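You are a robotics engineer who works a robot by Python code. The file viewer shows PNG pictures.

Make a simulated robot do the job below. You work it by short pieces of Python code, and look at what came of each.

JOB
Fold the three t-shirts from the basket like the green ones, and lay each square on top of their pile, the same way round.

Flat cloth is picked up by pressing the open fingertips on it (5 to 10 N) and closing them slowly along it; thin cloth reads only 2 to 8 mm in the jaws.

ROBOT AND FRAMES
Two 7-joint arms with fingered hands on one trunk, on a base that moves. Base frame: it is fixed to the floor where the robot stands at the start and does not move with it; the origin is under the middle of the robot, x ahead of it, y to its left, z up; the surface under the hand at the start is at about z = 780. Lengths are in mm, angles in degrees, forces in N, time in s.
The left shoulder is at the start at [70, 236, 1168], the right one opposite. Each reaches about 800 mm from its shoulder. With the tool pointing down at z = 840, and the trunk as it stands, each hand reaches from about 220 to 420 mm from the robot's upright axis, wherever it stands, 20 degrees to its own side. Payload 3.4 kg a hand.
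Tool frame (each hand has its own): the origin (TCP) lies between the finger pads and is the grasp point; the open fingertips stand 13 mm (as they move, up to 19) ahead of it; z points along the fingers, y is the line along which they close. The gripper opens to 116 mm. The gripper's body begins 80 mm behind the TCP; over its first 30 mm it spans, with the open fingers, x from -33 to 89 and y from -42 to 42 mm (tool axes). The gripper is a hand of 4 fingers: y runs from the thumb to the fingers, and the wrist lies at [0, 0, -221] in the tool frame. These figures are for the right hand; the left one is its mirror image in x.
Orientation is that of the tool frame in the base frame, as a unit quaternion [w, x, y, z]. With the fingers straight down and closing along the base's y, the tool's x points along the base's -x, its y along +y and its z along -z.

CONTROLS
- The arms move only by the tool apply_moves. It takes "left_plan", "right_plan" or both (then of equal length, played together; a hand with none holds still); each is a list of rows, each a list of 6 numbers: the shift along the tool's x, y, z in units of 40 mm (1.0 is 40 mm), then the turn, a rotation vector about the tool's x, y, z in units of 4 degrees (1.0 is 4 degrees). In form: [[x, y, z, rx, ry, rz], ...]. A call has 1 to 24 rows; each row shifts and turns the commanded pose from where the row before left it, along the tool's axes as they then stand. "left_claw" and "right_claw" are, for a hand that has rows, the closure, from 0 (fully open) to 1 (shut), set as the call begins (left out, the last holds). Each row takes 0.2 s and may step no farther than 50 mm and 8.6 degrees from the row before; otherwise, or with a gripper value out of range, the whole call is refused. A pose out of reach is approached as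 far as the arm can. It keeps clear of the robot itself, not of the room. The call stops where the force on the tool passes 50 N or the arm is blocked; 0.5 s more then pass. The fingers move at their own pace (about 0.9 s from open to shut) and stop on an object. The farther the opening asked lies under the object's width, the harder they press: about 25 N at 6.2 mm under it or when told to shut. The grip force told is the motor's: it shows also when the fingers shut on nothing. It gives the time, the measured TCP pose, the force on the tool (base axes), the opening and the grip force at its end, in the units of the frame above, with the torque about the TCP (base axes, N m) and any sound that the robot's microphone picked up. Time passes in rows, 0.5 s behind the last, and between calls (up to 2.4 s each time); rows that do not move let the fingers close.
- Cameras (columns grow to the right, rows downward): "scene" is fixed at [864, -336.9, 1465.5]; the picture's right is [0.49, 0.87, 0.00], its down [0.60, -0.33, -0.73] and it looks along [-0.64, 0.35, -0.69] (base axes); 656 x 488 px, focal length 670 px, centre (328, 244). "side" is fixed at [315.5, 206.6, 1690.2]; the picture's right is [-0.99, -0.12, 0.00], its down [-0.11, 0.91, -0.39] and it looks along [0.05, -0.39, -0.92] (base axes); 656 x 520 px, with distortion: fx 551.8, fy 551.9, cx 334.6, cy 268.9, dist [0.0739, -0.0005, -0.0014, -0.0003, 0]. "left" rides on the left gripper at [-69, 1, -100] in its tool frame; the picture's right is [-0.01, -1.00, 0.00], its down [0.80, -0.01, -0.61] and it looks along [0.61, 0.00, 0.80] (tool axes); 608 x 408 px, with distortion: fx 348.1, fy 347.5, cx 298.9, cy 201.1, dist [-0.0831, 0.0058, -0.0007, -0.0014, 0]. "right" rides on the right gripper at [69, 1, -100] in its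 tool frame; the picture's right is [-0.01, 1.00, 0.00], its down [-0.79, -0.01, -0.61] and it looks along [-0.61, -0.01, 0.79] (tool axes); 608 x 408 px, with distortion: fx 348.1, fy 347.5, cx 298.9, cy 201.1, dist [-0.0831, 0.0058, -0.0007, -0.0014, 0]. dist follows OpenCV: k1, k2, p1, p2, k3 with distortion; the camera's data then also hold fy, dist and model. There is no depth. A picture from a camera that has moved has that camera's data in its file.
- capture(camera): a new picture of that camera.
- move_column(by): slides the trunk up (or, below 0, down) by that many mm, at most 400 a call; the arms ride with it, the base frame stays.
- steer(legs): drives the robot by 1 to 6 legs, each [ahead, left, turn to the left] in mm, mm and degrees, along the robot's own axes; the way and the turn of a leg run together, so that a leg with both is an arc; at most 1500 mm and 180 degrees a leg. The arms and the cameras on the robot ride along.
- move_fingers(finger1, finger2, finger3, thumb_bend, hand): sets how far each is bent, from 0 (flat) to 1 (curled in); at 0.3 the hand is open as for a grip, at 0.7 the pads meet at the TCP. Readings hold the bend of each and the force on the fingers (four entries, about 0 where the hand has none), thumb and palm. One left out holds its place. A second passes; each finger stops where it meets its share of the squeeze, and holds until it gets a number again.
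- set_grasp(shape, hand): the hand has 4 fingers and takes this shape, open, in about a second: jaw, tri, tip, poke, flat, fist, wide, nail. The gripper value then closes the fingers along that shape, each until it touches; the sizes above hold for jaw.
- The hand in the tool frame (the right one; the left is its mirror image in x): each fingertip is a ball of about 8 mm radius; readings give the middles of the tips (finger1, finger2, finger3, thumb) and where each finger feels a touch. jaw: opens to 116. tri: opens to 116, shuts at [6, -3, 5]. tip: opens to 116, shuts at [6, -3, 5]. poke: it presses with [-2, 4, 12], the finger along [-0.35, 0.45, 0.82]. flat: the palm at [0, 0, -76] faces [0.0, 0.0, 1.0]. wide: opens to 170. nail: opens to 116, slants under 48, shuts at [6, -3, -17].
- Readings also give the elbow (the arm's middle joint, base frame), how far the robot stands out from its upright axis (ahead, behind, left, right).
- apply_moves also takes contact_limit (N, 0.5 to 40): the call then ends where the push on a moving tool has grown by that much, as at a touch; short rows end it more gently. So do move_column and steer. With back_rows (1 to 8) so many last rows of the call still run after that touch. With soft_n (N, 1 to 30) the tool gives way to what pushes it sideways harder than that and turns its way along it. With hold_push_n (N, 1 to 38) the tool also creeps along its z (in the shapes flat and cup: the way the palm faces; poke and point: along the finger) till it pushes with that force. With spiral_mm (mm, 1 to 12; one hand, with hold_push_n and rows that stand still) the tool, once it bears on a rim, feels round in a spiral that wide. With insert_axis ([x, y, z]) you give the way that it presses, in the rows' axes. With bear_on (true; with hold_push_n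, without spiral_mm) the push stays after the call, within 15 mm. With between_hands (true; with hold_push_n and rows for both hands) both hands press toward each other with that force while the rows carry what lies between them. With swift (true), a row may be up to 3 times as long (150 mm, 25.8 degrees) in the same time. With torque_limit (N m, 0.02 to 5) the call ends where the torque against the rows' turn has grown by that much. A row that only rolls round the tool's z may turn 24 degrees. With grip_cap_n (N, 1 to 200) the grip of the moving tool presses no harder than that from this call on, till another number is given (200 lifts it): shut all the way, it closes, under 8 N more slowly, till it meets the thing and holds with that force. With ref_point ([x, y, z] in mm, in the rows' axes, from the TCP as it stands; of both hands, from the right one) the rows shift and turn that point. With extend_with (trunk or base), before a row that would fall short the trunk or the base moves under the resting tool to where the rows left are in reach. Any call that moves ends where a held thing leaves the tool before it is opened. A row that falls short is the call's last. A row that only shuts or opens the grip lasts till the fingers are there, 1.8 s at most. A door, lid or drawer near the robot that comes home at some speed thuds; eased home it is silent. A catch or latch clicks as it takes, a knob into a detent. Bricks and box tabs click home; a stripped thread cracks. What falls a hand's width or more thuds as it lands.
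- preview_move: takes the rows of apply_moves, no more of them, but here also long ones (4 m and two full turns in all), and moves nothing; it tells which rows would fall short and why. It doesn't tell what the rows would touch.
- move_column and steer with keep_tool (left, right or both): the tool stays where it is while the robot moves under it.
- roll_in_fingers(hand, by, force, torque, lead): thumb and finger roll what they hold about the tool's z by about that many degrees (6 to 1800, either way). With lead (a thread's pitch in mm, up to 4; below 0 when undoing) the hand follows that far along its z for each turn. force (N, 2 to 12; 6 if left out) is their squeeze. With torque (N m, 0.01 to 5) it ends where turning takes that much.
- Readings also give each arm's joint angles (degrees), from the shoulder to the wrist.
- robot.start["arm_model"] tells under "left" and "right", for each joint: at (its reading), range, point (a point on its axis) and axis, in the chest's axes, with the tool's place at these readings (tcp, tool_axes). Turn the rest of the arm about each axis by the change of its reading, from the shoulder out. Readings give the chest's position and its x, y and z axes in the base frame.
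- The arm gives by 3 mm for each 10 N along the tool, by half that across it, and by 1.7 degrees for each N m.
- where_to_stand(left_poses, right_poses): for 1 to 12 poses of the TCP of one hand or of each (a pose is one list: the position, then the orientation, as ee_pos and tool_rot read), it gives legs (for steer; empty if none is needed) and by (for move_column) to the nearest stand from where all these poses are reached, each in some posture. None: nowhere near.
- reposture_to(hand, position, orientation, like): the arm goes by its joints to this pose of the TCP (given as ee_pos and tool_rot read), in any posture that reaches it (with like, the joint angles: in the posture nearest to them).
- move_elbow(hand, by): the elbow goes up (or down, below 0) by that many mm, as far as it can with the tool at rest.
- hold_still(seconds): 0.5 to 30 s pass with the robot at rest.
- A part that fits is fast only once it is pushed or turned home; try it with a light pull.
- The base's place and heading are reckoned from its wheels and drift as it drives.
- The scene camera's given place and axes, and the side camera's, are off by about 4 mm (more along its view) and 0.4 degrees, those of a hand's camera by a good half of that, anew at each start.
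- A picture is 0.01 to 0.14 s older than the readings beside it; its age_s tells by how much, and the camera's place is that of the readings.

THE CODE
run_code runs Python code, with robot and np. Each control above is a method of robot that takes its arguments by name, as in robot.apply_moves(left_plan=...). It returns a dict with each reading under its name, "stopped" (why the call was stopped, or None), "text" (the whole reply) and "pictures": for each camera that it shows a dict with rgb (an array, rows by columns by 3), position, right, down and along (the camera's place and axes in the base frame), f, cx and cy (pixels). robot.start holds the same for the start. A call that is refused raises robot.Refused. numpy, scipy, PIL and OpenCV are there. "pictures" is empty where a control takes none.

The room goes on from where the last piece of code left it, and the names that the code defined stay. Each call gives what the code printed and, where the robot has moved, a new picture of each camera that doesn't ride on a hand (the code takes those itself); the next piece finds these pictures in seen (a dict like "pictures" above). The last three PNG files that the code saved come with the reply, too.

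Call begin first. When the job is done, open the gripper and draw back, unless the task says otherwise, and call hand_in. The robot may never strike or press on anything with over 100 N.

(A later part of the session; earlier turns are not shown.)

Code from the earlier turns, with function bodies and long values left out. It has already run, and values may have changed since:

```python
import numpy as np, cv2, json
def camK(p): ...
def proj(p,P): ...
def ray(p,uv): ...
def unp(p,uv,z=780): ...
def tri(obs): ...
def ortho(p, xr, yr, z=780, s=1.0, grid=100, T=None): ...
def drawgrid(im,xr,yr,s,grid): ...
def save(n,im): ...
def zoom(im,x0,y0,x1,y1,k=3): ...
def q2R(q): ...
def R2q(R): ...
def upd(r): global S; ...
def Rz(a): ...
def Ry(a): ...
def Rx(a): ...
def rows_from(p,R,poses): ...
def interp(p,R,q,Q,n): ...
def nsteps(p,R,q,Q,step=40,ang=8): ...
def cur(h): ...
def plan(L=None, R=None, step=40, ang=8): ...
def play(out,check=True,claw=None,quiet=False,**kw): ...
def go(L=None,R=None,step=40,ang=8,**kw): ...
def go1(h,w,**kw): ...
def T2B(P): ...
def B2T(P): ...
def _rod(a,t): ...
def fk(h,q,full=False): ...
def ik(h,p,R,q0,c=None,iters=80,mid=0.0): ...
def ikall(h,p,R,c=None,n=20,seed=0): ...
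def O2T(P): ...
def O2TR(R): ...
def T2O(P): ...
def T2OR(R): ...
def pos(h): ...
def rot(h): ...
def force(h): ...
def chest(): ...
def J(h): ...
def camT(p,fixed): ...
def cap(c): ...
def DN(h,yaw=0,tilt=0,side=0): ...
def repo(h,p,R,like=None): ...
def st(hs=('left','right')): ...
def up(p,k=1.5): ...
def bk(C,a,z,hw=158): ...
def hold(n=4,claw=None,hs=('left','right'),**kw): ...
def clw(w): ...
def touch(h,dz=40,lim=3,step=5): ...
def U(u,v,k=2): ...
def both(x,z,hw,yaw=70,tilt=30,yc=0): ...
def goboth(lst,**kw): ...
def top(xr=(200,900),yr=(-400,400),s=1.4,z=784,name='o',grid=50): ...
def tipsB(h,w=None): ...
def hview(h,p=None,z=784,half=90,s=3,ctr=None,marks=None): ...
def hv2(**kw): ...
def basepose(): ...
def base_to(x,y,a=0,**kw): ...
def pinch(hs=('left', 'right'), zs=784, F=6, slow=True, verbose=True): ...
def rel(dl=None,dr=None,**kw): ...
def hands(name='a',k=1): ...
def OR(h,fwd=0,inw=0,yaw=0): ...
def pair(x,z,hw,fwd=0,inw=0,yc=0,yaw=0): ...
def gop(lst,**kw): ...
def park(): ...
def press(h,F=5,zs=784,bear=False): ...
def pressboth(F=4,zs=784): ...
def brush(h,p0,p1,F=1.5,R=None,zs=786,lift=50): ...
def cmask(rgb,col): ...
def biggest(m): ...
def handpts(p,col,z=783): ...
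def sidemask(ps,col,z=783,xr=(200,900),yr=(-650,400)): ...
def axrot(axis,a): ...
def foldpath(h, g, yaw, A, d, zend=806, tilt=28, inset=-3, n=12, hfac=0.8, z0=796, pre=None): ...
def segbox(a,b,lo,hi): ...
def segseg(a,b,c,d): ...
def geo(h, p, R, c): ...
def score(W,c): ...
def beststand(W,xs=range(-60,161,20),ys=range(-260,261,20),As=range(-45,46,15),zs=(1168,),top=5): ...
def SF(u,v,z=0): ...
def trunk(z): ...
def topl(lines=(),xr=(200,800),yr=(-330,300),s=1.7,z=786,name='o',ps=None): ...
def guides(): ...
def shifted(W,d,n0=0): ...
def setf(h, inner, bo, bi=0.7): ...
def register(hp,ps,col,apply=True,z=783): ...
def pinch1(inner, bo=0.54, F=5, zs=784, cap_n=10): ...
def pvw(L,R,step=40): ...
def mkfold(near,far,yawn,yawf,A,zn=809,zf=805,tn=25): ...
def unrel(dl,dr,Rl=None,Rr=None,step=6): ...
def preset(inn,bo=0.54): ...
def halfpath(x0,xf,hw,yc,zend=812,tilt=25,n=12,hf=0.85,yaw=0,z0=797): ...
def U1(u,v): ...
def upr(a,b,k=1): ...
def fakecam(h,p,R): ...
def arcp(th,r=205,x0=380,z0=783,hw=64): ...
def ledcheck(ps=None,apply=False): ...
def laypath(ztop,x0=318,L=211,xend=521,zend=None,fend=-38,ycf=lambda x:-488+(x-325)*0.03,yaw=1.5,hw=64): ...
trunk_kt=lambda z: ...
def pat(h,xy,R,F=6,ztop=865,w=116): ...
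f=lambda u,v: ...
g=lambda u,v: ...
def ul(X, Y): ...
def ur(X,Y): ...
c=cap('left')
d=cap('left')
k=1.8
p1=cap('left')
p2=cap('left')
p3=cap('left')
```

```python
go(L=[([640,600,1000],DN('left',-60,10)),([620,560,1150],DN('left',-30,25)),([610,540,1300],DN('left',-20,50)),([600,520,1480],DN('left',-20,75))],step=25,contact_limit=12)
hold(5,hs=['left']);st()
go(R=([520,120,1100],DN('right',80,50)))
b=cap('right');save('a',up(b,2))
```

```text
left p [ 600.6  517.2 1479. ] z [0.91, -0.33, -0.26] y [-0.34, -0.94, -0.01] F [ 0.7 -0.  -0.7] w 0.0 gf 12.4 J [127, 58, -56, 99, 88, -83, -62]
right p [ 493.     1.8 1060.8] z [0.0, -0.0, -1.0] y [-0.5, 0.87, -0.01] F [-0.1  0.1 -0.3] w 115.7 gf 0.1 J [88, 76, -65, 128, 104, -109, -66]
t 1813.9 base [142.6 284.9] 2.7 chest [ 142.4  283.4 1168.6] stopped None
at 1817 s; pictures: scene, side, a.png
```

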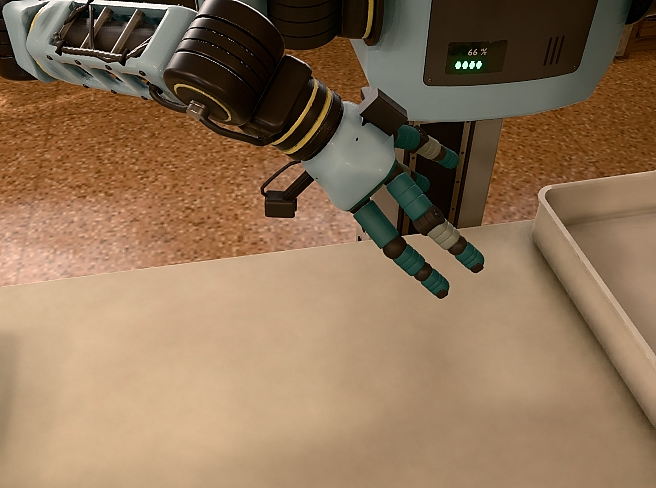

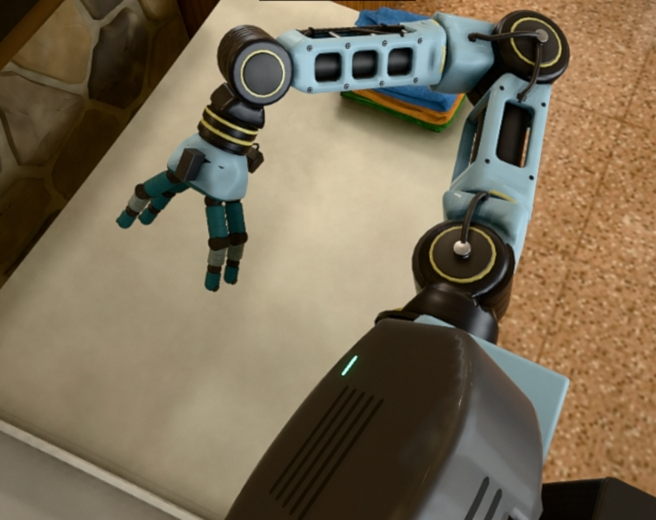

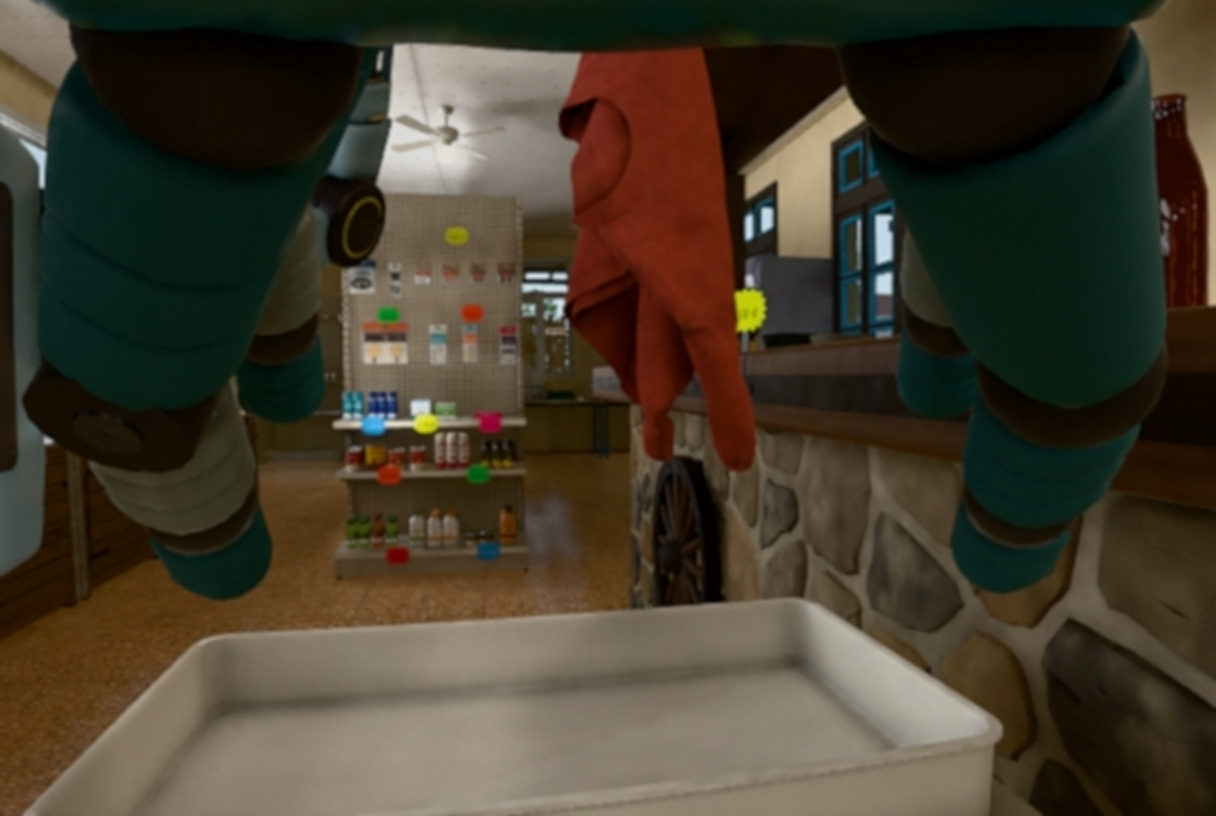

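```python
go(R=([480,-20,1080],DN('right',60,40)))
go(L=([600,420,1440],DN('left',-45,70)),step=20)
base_to(0,-50,0)
go(L=([470,60,1380],DN('left',-55,62)),step=20)
hold(6,hs=['left'])
go(R=([440,-290,1080],DN('right',85,45)))
b=cap('right');sc=cap('scene');ps=cap('side');st()
save('a',up(b,2));save('b',zoom(sc['rgb'],150,0,550,330,3))
```

```text
left p [ 470.3   60.4 1379.6] z [0.51, -0.72, -0.47] y [-0.82, -0.57, -0.0] F [ 0.6 -0.   0.4] w 0.0 gf 12.3 J [109, 48, -52, 95, 109, -78, -85]
right p [ 441.4 -288.8 1080.7] z [0.06, 0.7, -0.71] y [-1.0, 0.09, -0.0] F [ 0.4  0.1 -0.1] w 115.7 gf 0.1 J [78, 78, -64, 105, 129, -80, -147]
t 1828.0 base [ -3.4 -48.5] 3.1 chest [  -0.9  -51.1 1164.4] stopped None
at 1828 s; pictures: scene, side, a.png, b.png
```

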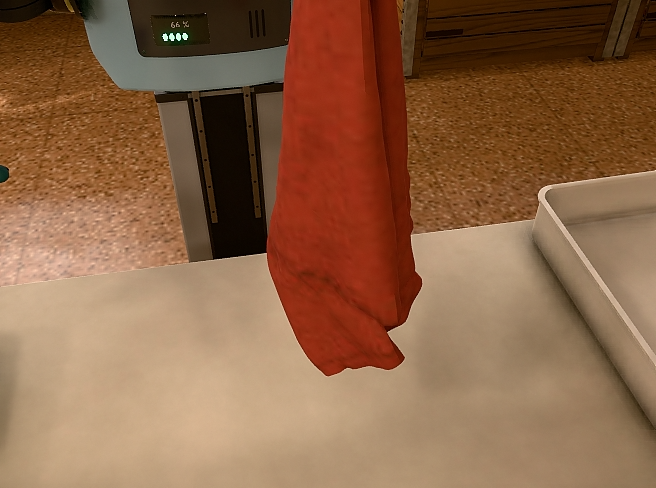

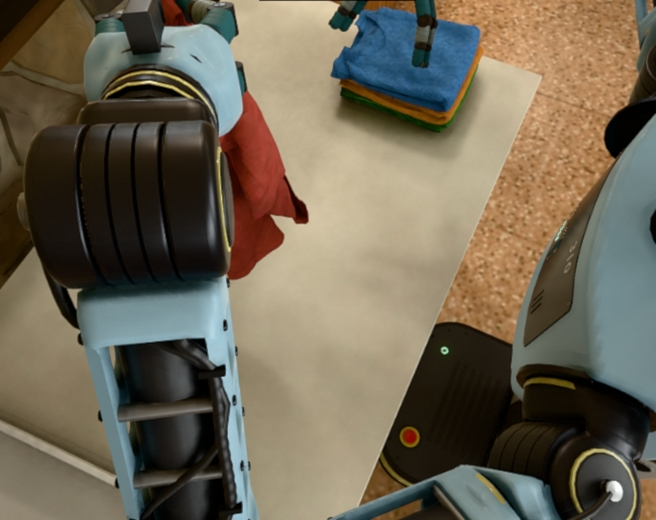

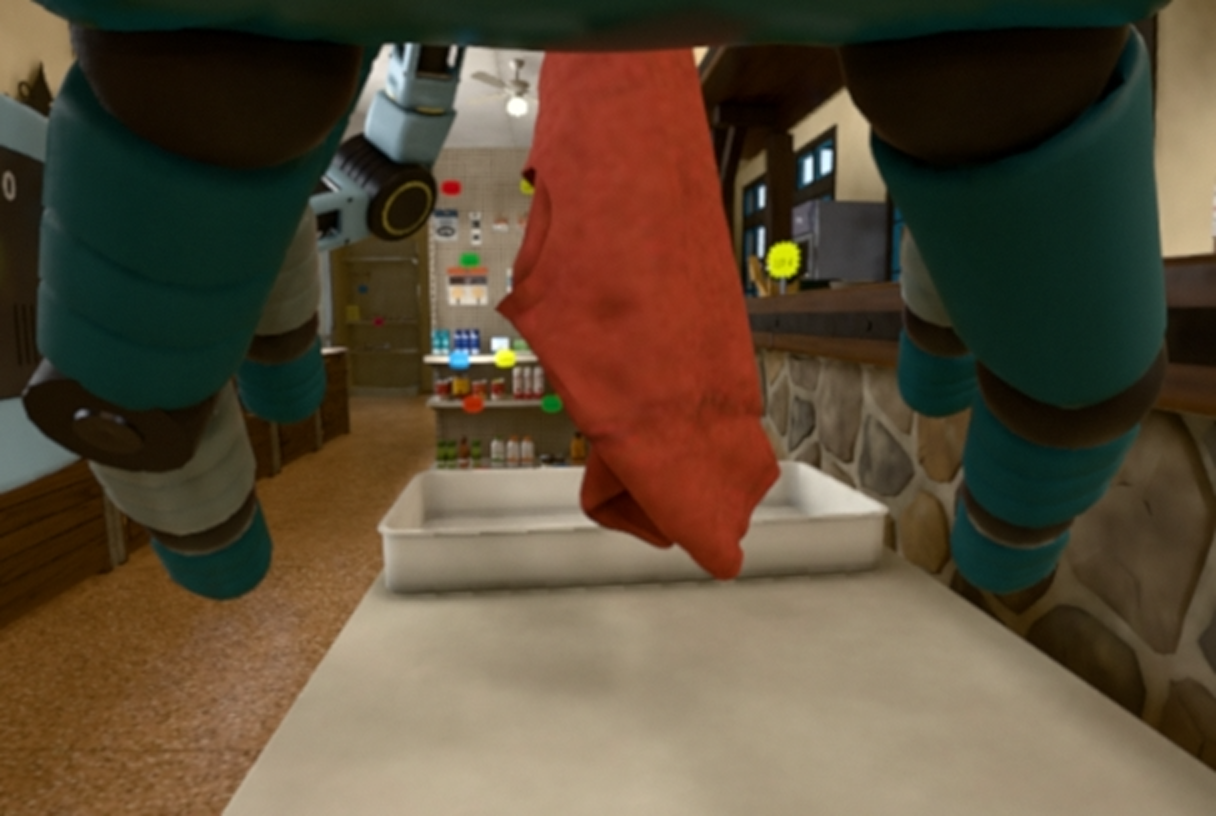

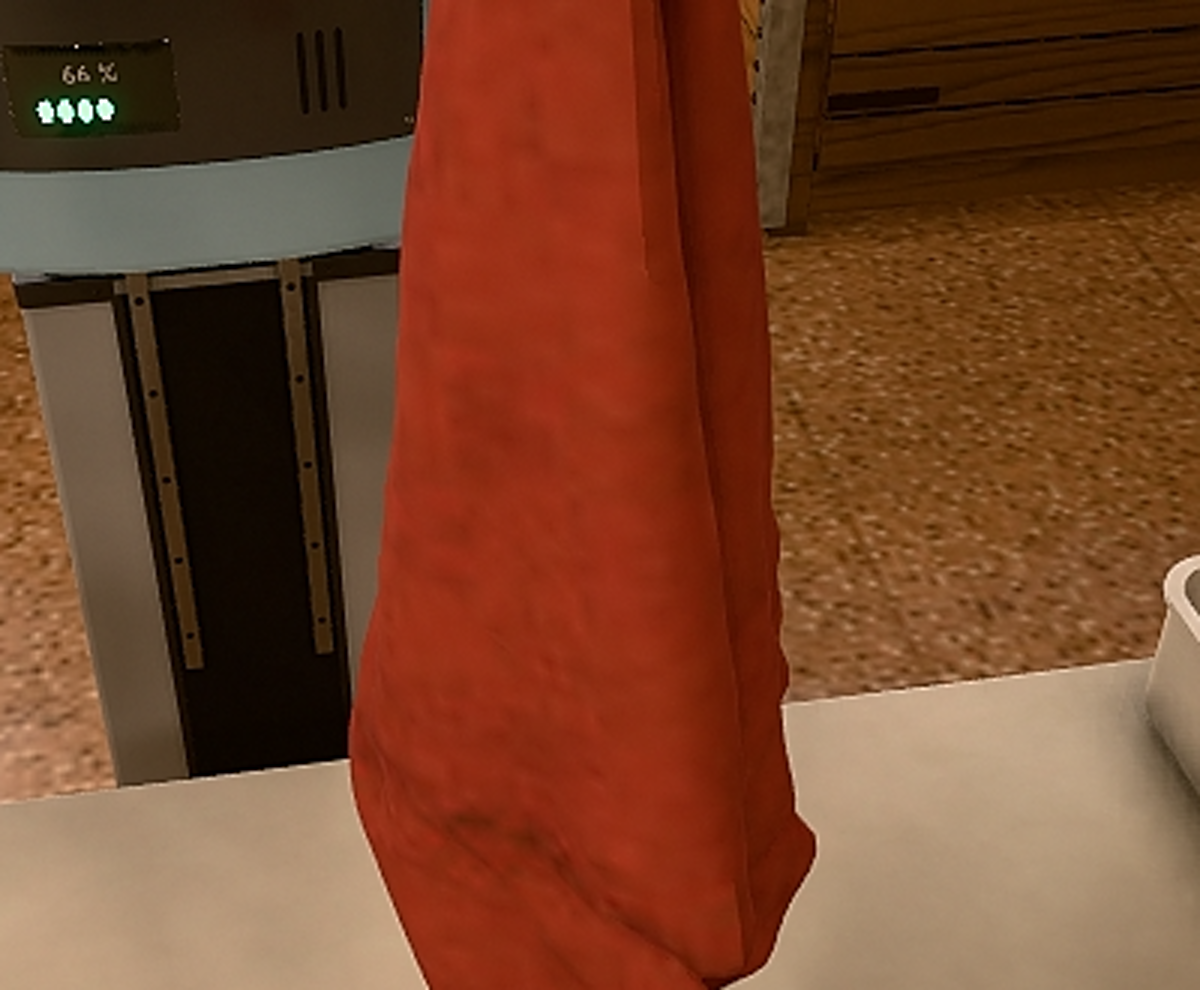

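```python
print(tri([(b,U(498,308)),(ps,(307,222))]))
go(L=[([470,110,1370],DN('left',-25,55)),([470,130,1350],DN('left',10,50))],step=15,ang=4)
hold(8,hs=['left'])
go(R=([400,-150,1200],DN('right',70,50)))
a=cap('right')
go(R=([530,-150,1200],DN('right',100,50)))
b=cap('right');st()
save('a',np.hstack([up(a,2)[:,300:900],up(b,2)[:,300:900]]))
```

```text
(array([ 397.2,   31.5, 1109.7]), [1.9, 1.9])
left p [ 470.2  132.5 1349.7] z [0.75, 0.13, -0.64] y [0.18, -0.98, 0.0] F [-0.5 -0.1 -0.8] w 0.0 gf 12.0 J [133, 41, -76, 102, 83, -107, -25]
right p [ 529.8 -148.5 1199.3] z [-0.14, 0.75, -0.64] y [-0.98, -0.17, 0.01] F [ 0.1 -0.7 -0.1] w 115.7 gf 0.0 J [94, 34, -61, 64, 126, -97, -146]
t 1839.6 base [ -3.5 -48.5] 3.1 chest [  -0.9  -49.9 1168.3] stopped None
at 1840 s; pictures: scene, side, a.png
```

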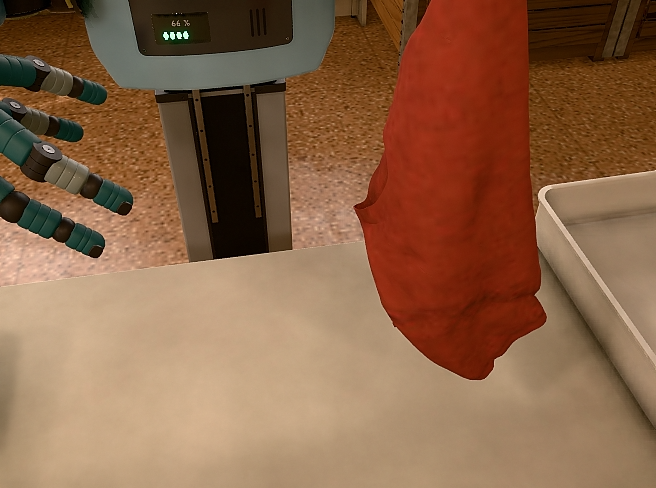

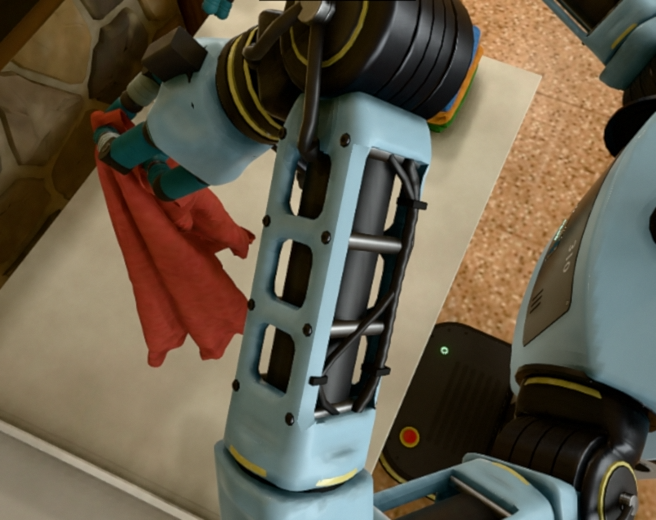

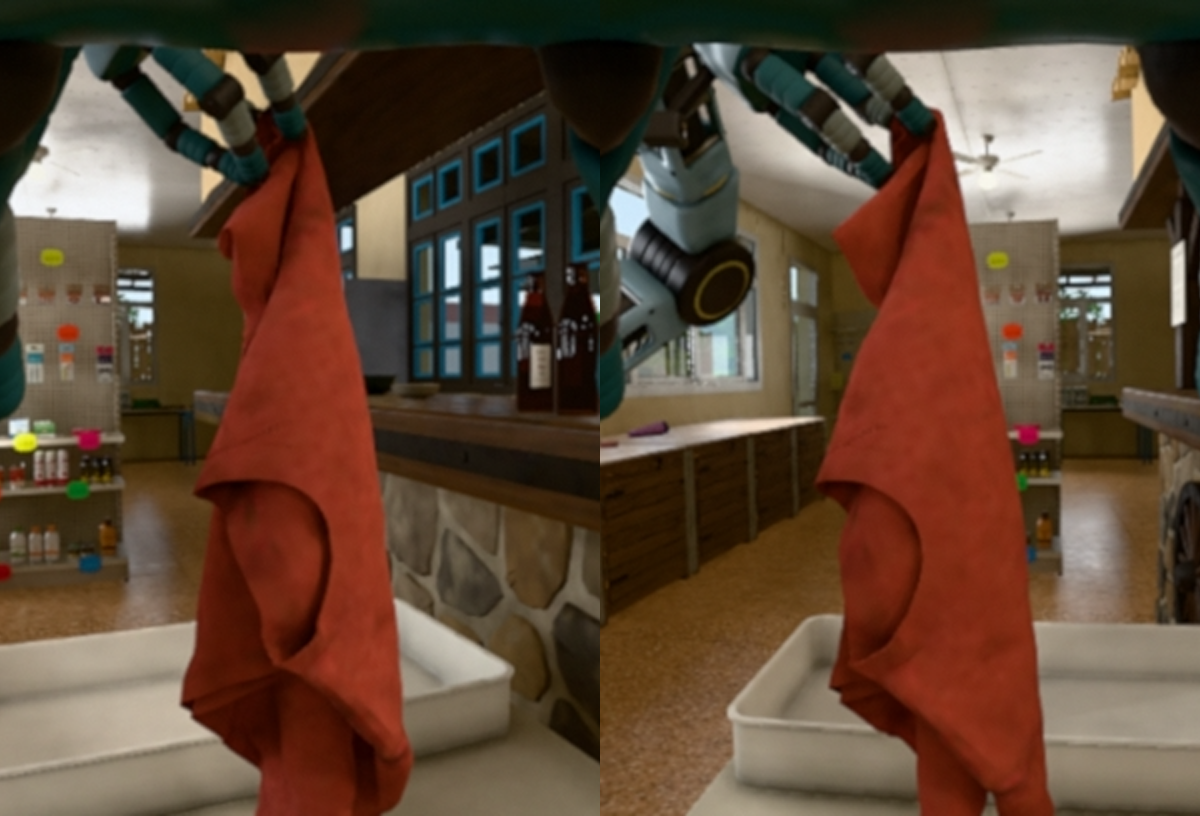

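```python
A_=lambda u,v:(a,U(u+300,v));B_=lambda u,v:(b,U(u-600+300,v))
for n,p,q in (('upper tip',(195,490),(815,485)),('lower tip',(278,665),(850,663)),('front neck',(328,545),(920,548)),('cuff corner',(220,243),(833,234)),('seam mid',(222,420),(842,400)),('seam top',(245,325),(876,312)),('low shoulder',(408,755),(1020,785))):
    print(n,tri([A_(*p),B_(*q)]))
sc=cap('scene');print(tri([A_(278,665),B_(850,663),(sc,(354,207))]))
```

```text
upper tip (array([ 425. ,  112. , 1153.1]), [0.7, 0.7])
lower tip (array([ 456.6,   64.4, 1069. ]), [0.9, 0.9])
front neck (array([ 490.6,   81.4, 1124.8]), [1.6, 1.6])
cuff corner (array([ 439.7,  107.8, 1290.7]), [4.3, 4.3])
seam mid (array([ 441.2,  113.6, 1196.3]), [6.1, 6.1])
seam top (array([ 458.6,  128.7, 1248.5]), [4.5, 4.5])
low shoulder (array([541.5,  85.8, 994.7]), [3.1, 3.1])
(array([ 458.5,   64. , 1066.4]), [2.4, 4.0, 6.2])
at 1841 s; pictures: none, as the robot has not moved
```

```python
go(R=([420,-200,1200],DN('right',50,55)))
base_to(-70,-40,0,keep_tool='left')
def withy(z,yaw_y):
    z=np.array(z,float);z/=np.linalg.norm(z);h=np.array([np.cos(np.radians(yaw_y)),np.sin(np.radians(yaw_y)),0]);y=h+np.array([0,0,-(h@z)/z[2]]);y/=np.linalg.norm(y)
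    return np.c_[np.cross(y,z),y,z]
Rl=withy(DN('left',8,50)[:,2],-42);print(Rl)
go(L=([470,132,1350],Rl),step=15,ang=4)
hold(8,hs=['left'])
go(R=([250,-60,1200],DN('right',35,55)))
a=cap('right')
go(R=([400,-150,1200],DN('right',70,50)))
b=cap('right');st()
save('a',np.hstack([up(a,2)[:,300:900],up(b,2)[:,300:900]]))
```

```text
[[ 0.3  0.6  0.8]
 [ 0.8 -0.5  0.1]
 [ 0.5  0.6 -0.6]]
PREVIEW: ['right hand would fall short: row 3, 4, 5 (row 3: joint 4 at its end (1 is at the shoulder); short by 19.0 mm and 2.0 degrees; the last pose is in reach with the trunk moved by -50.0 mm; with extend_with the robot looks for a place from which the rows are in reach)']
Traceback (most recent call last):
  File "code190", line 9, in <module>
    go(R=([250,-60,1200],DN('right',35,55)))
    ~~^^^^^^^^^^^^^^^^^^^^^^^^^^^^^^^^^^^^^^
RuntimeError: would fall short
at 1850 s; pictures: scene, side
```

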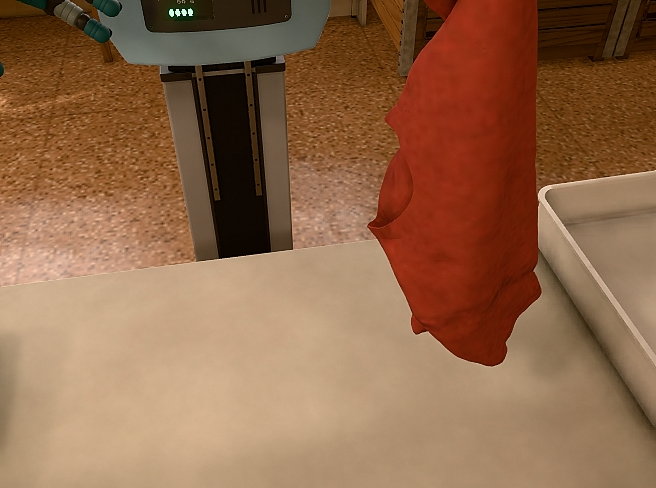

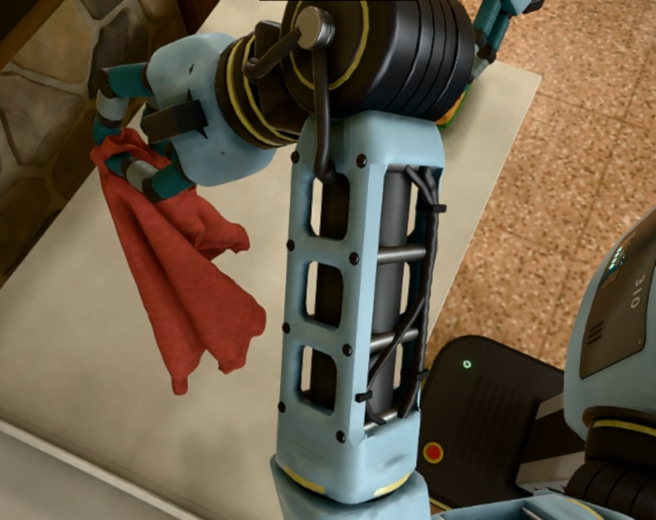

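```python
go(R=([335,-10,1200],DN('right',45,55)))
a=cap('right')
go(R=([450,-100,1200],DN('right',80,50)))
b=cap('right');st()
save('a',np.hstack([up(a,2)[:,300:900],up(b,2)[:,300:900]]))
sc=cap('scene');save('b',zoom(sc['rgb'],330,0,560,380,2.5))
```

```text
left p [ 469.2  132.7 1350.9] z [0.76, 0.1, -0.64] y [0.59, -0.53, 0.61] F [-0.6  0.4 -1.1] w 0.0 gf 11.9 J [126, 36, -75, 91, 75, -101, 20]
right p [ 450.4 -101.6 1199. ] z [0.13, 0.75, -0.64] y [-0.99, 0.17, 0.0] F [0.4 0.  0.6] w 115.7 gf 0.0 J [89, 42, -58, 90, 114, -78, -118]
t 1853.5 base [-71.1 -38.9] 3.1 chest [ -65.7  -41.2 1171.9] stopped None
at 1854 s; pictures: scene, side, a.png, b.png
```

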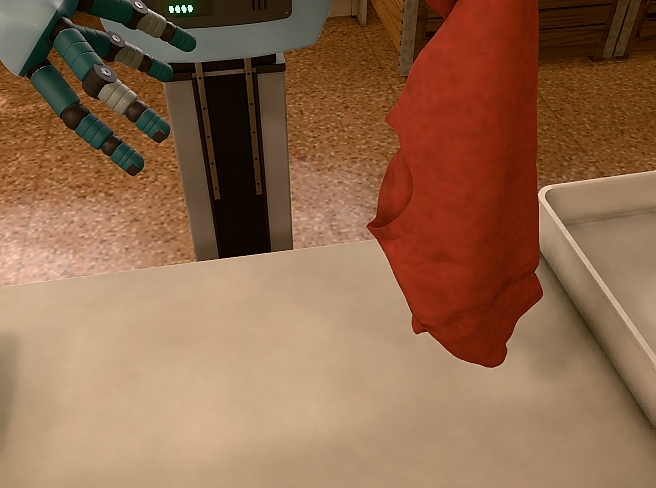

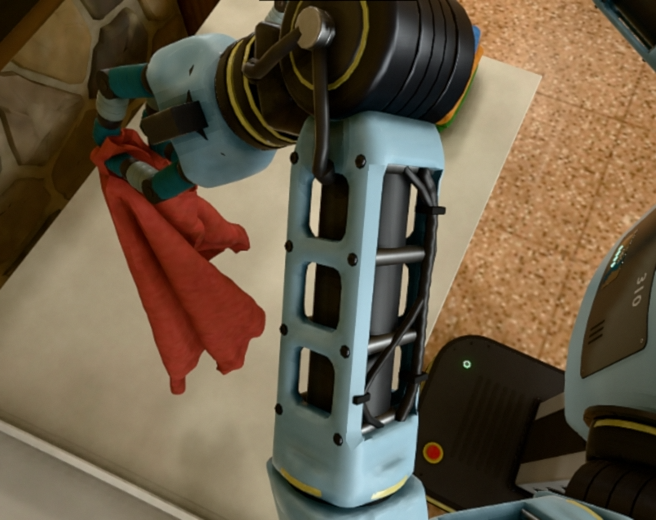

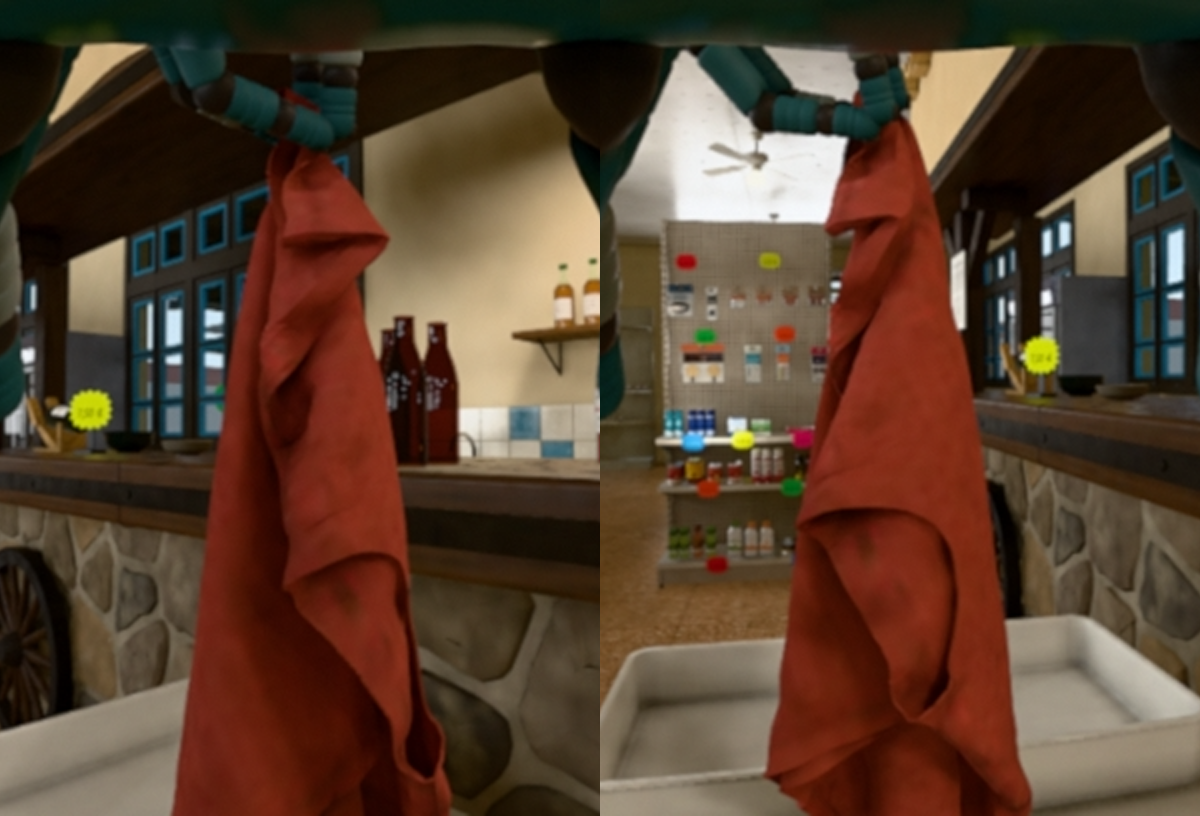

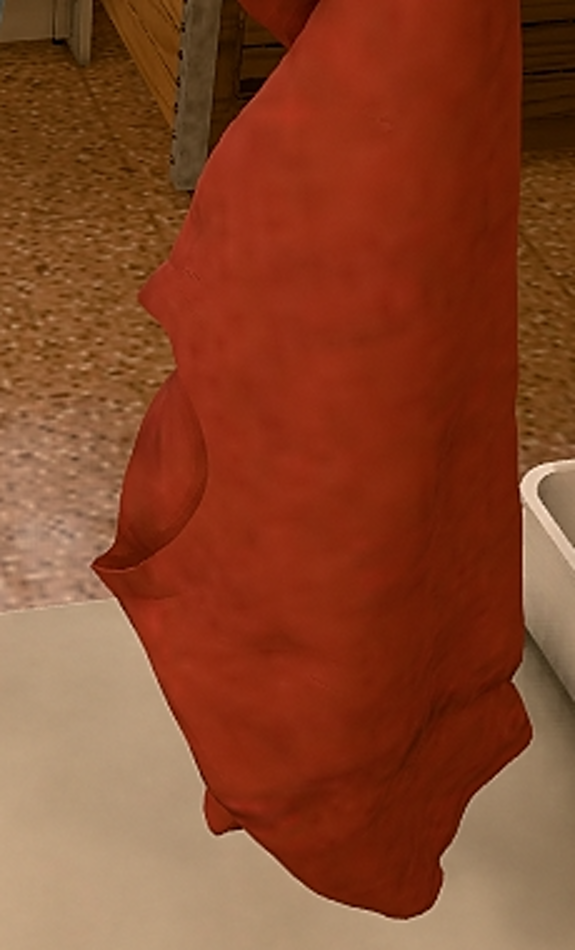

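```python
C_=lambda u,v:(sc,(330+u/2.5,v/2.5))
print('tip',tri([A_(287,587),B_(798,527),C_(140,298)]))
print('low',tri([A_(420,783),B_(913,722),C_(93,567)]))
print('cuffcorner',tri([A_(283,243),B_(828,232)]),tri([A_(388,240),B_(905,216)]))
print('sh',tri([A_(263,352),B_(832,340)]),tri([A_(280,385),B_(845,350)]))
for z in (1170,1190,1210,1230):
    # outline of the seam in each view at this height
    out=[]
    for P0 in ([430,90,z],):
        print(z,[np.round(np.array([607.5,407.5])*2-2*proj(q,P0)-[300,0]).tolist() for q in (a,b)])
```

```text
tip (array([ 430.7,   98.9, 1140.6]), [4.0, 3.2, 6.9])
low (array([ 479.7,   74. , 1056.1]), [3.5, 2.0, 5.3])
cuffcorner (array([ 446.9,  123.1, 1283.7]), [0.5, 0.5]) (array([ 480.2,   92.5, 1285.4]), [0.5, 0.5])
sh (array([ 448.8,  138.1, 1234.8]), [2.9, 2.9]) (array([ 455.7,  135. , 1225. ]), [1.7, 1.7])
1170 [[311.0, 519.0], [198.0, 474.0]]
1190 [[310.0, 464.0], [197.0, 429.0]]
1210 [[310.0, 410.0], [196.0, 384.0]]
1230 [[310.0, 357.0], [196.0, 339.0]]
at 1854 s; pictures: none, as the robot has not moved
```

```python
def frame(z,x):
    z=np.array(z,float);z/=np.linalg.norm(z);x=np.array(x,float);x=x-(x@z)*z;x/=np.linalg.norm(x);return np.c_[x,np.cross(z,x),z]
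s_=np.array([0.18,0.30,0.93]);Rg=frame([0.97,0.10,-0.2],-s_);G_=np.array([441,122,1195.])
go(R=[([360,0,1200],DN('right',45,65)),(G_-Rg[:,2]*65,Rg)],step=20,claw=clw(60),contact_limit=8)
hold(3,hs=['right']);st()
c=cap('right');im=up(c,2)
for P in (G_,[430.7,99,1141],[449,138,1235]):
    u=np.array([607.5,407.5])*2-2*proj(c,P);cv2.circle(im,(int(u[0]),int(u[1])),6,(0,255,0),1)
save('a',im)
```

```text
left p [ 470.3  135.1 1350.6] z [0.76, 0.1, -0.64] y [0.59, -0.53, 0.61] F [ 0.4  0.7 -0.8] w 0.0 gf 11.9 J [126, 35, -74, 90, 75, -102, 19]
right p [ 378.7  116.7 1209.9] z [0.98, 0.1, -0.2] y [-0.15, 0.95, -0.27] F [-0.8  0.2 -0.1] w 59.7 gf 0.1 J [113, -10, -86, 101, 35, -104, -8]
t 1865.7 base [-71.1 -38.9] 3.1 chest [ -66.8  -39.6 1166.3] stopped None
at 1866 s; pictures: scene, side, a.png
```

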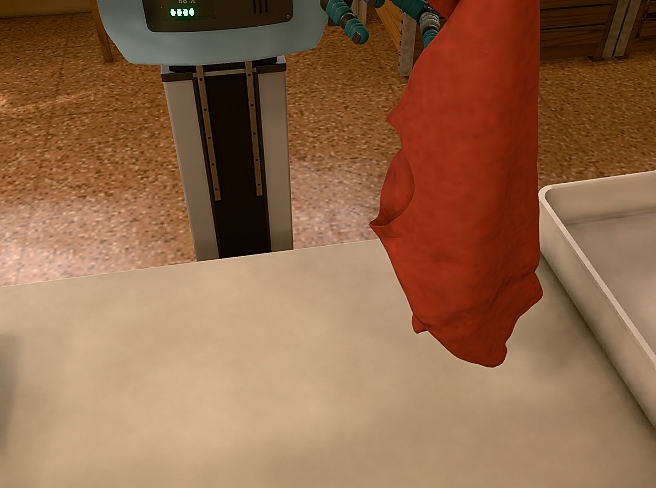

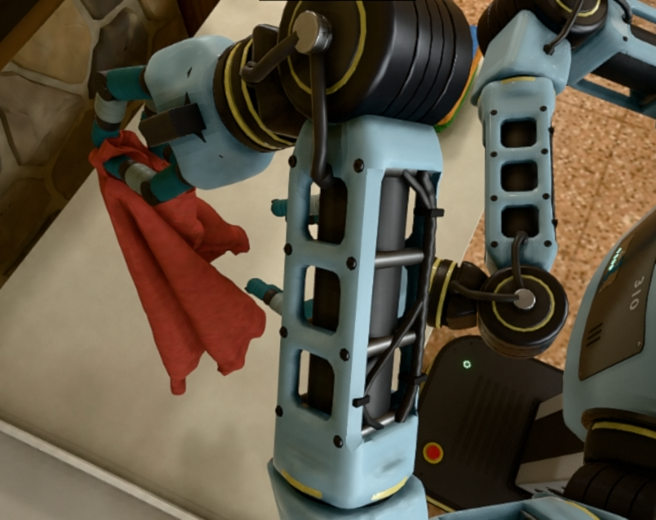

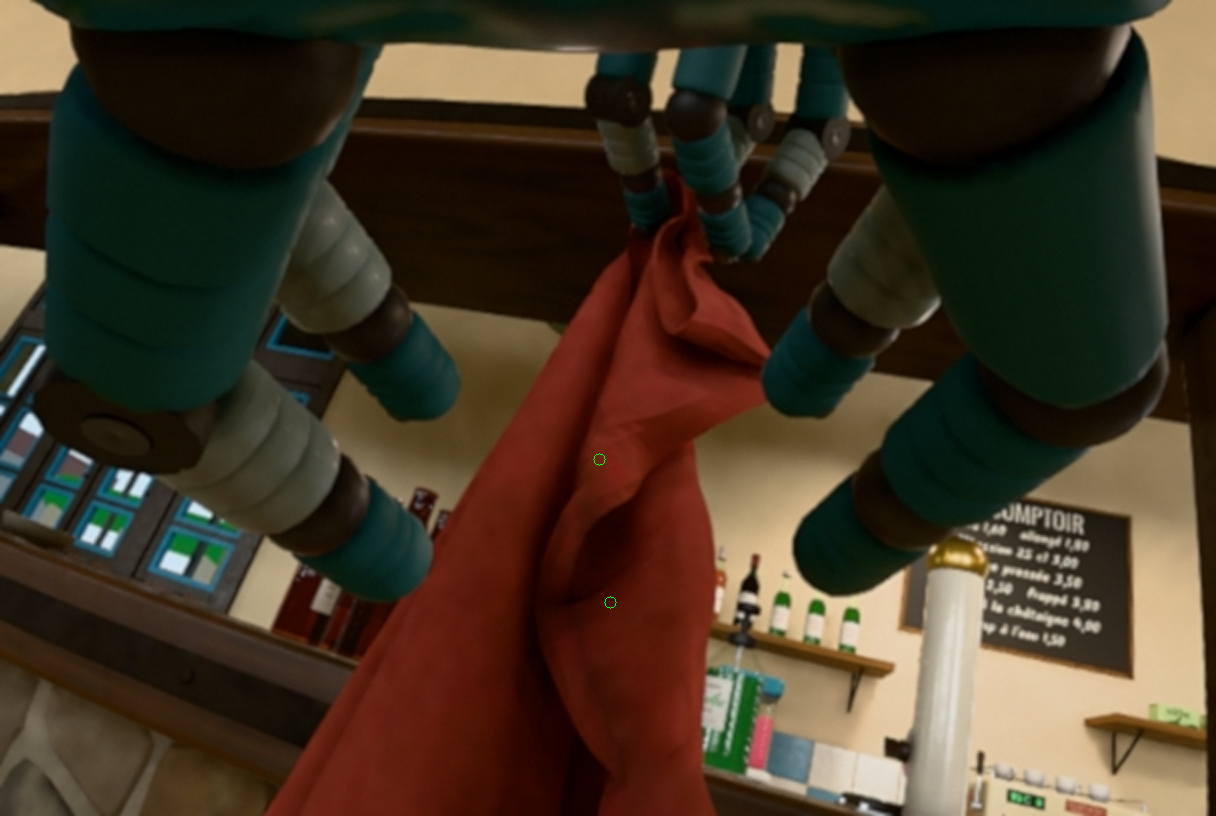

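```python
G_=np.array([447,119,1186.])
go(R=(G_,Rg),step=8,contact_limit=4)
hold(3,hs=['right'])
p1=cap('right')
hold(10,1.0,hs=['right'],grip_cap_n=10);hold(3,hs=['right'])
p2=cap('right');st()
save('a',np.hstack([up(p,1.5)[:,150:750] for p in (p1,p2)]))
```

```text
left p [ 470.3  135.1 1350.6] z [0.76, 0.1, -0.64] y [0.59, -0.53, 0.61] F [-0.7 -0.1 -1. ] w 0.0 gf 12.2 J [126, 35, -74, 90, 75, -102, 19]
right p [ 447.2  118.1 1185.3] z [0.97, 0.1, -0.2] y [-0.16, 0.95, -0.28] F [-0.1  0.1  0.8] w 0.0 gf 9.8 J [108, -8, -92, 93, 30, -93, -10]
t 1874.0 base [-71.1 -38.9] 3.1 chest [ -66.6  -39.5 1166.3] stopped None
at 1874 s; pictures: scene, side, a.png
```

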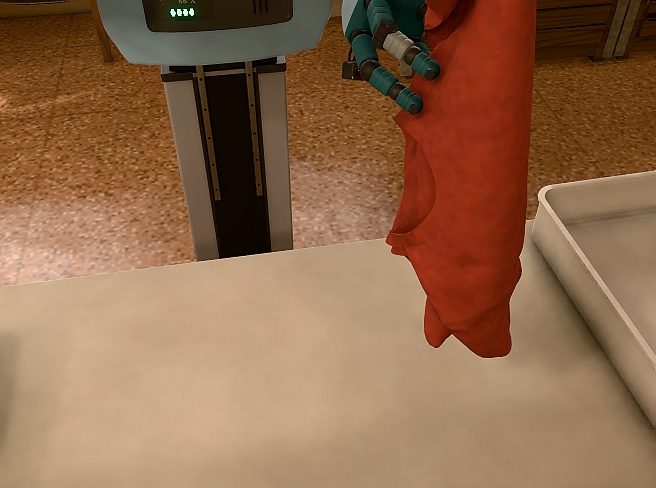

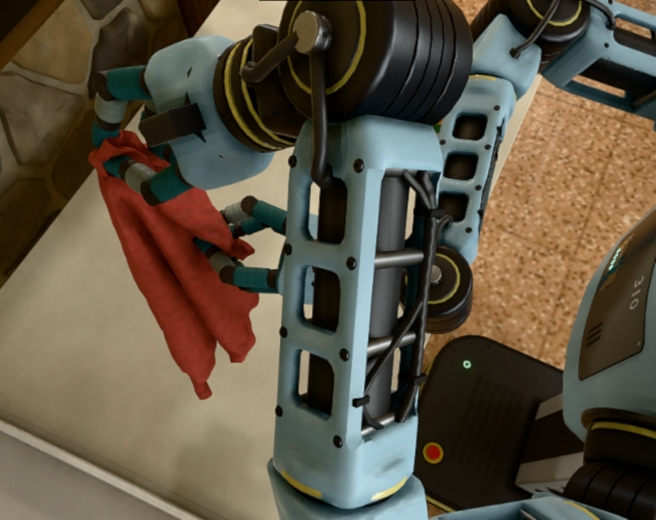

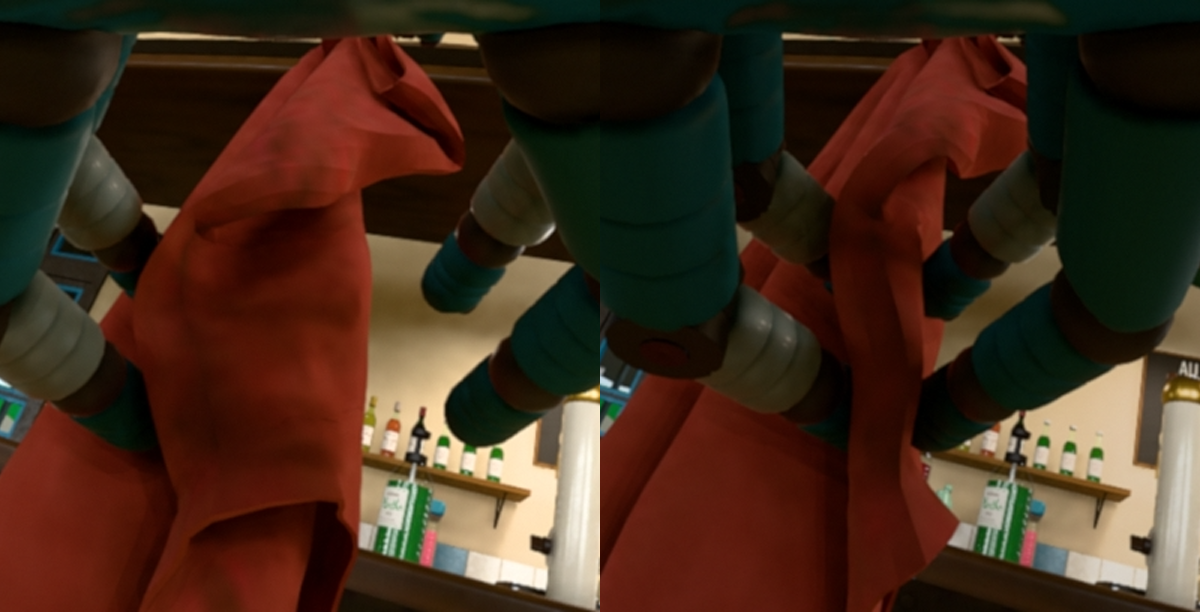

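```python
go(L=[([490,150,1345],DN('left',-5,52)),([520,135,1345],DN('left',-35,55)),([535,90,1320],DN('left',-70,50))],
   R=[([440,105,1205],DN('right',5,75)),([420,80,1245],DN('right',3,66)),([400,40,1305],DN('right',0,58))],step=12,ang=5,contact_limit=8)
hold(3);st()
hold(5,0.3,hs=['left'])
go(L=([540,220,1330],DN('left',-65,50)),step=20,quiet=True)
go(L=([480,280,1200],DN('left',-70,50)),step=25,claw=0)
hold(5);st()
a=cap('left');save('a',up(a,2))
```

```text
left p [ 532.4   87.2 1319.8] z [0.26, -0.72, -0.64] y [-0.94, -0.34, 0.0] F [ 0.1  0.7 -0.9] w 0.0 gf 12.1 J [111, 24, -60, 42, 111, -94, -128]
right p [ 399.9   40.5 1306.2] z [0.85, -0.0, -0.53] y [0.0, 1.0, -0.0] F [ 0.6  0.1 -0.2] w 0.0 gf 10.2 J [124, 0, -73, 87, 64, -105, -10]
t 1886.9 base [-71.1 -38.9] 3.1 chest [ -66.2  -39.8 1166.4] stopped None
PREVIEW: ['left hand would fall short: row 7 (row 7: the arm is stretched; short by 20.0 mm and 1.0 degrees; the last pose is in reach with the trunk moved by 150.0 mm; with extend_with the robot looks for a place from which the rows are in reach)']
Traceback (most recent call last):
  File "code195", line 5, in <module>
    go(L=([540,220,1330],DN('left',-65,50)),step=20,quiet=True)
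    ~~^^^^^^^^^^^^^^^^^^^^^^^^^^^^^^^^^^^^^^^^^^^^^^^^^^^^^^^^^
RuntimeError: would fall short
at 1889 s; pictures: scene, side
```

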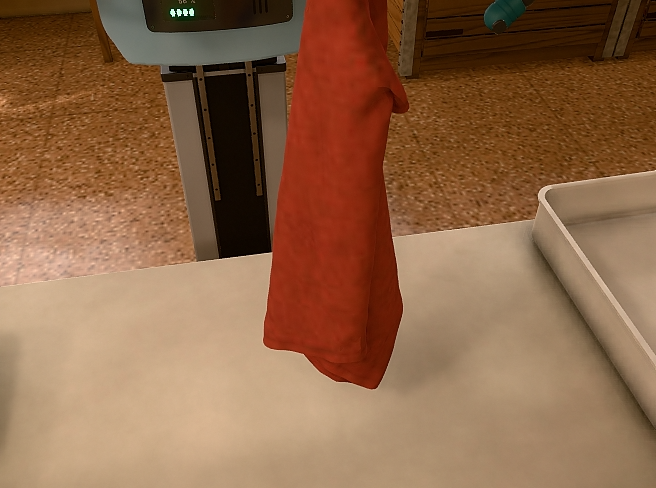

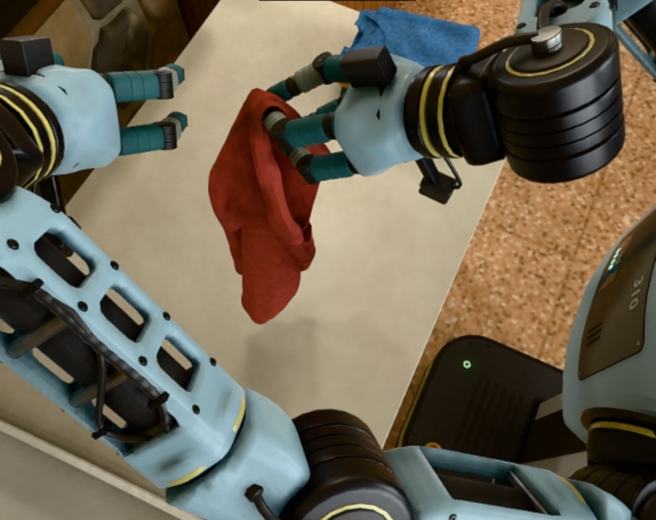

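```python
go(L=[([490,200,1290],DN('left',-65,50)),([400,260,1200],DN('left',-70,50))],step=25,claw=0)
RI=lambda fwd,inw=0,yaw=0: OR('right',fwd,inw,yaw)@Rz(180)
go(R=[([410,-40,1320],DN('right',0,55)@Rz(45)),([410,-110,1330],RI(50))],step=15,ang=5)
hold(6);st()
go(L=([330,170,1180],DN('left',-70,50)))
a=cap('left')
go(L=([450,170,1180],DN('left',-100,50)))
b=cap('left');sc=cap('scene')
save('a',np.hstack([up(a,2)[:,300:900],up(b,2)[:,300:900]]))
```

```text
left p [ 401.   259.9 1203.6] z [0.26, -0.72, -0.64] y [-0.94, -0.34, 0.0] F [-0.   0.4 -0.2] w 115.7 gf 0.1 J [88, 76, -55, 91, 129, -89, -134]
right p [ 411.1 -109.8 1327.4] z [0.77, 0.0, -0.64] y [0.64, -0.0, 0.77] F [-0.1  0.2 -0.3] w 0.0 gf 10.1 J [127, 27, -72, 99, 80, -103, 69]
t 1899.7 base [-71.1 -38.9] 3.1 chest [ -68.   -39.2 1165.8] stopped None
at 1902 s; pictures: scene, side, a.png
```

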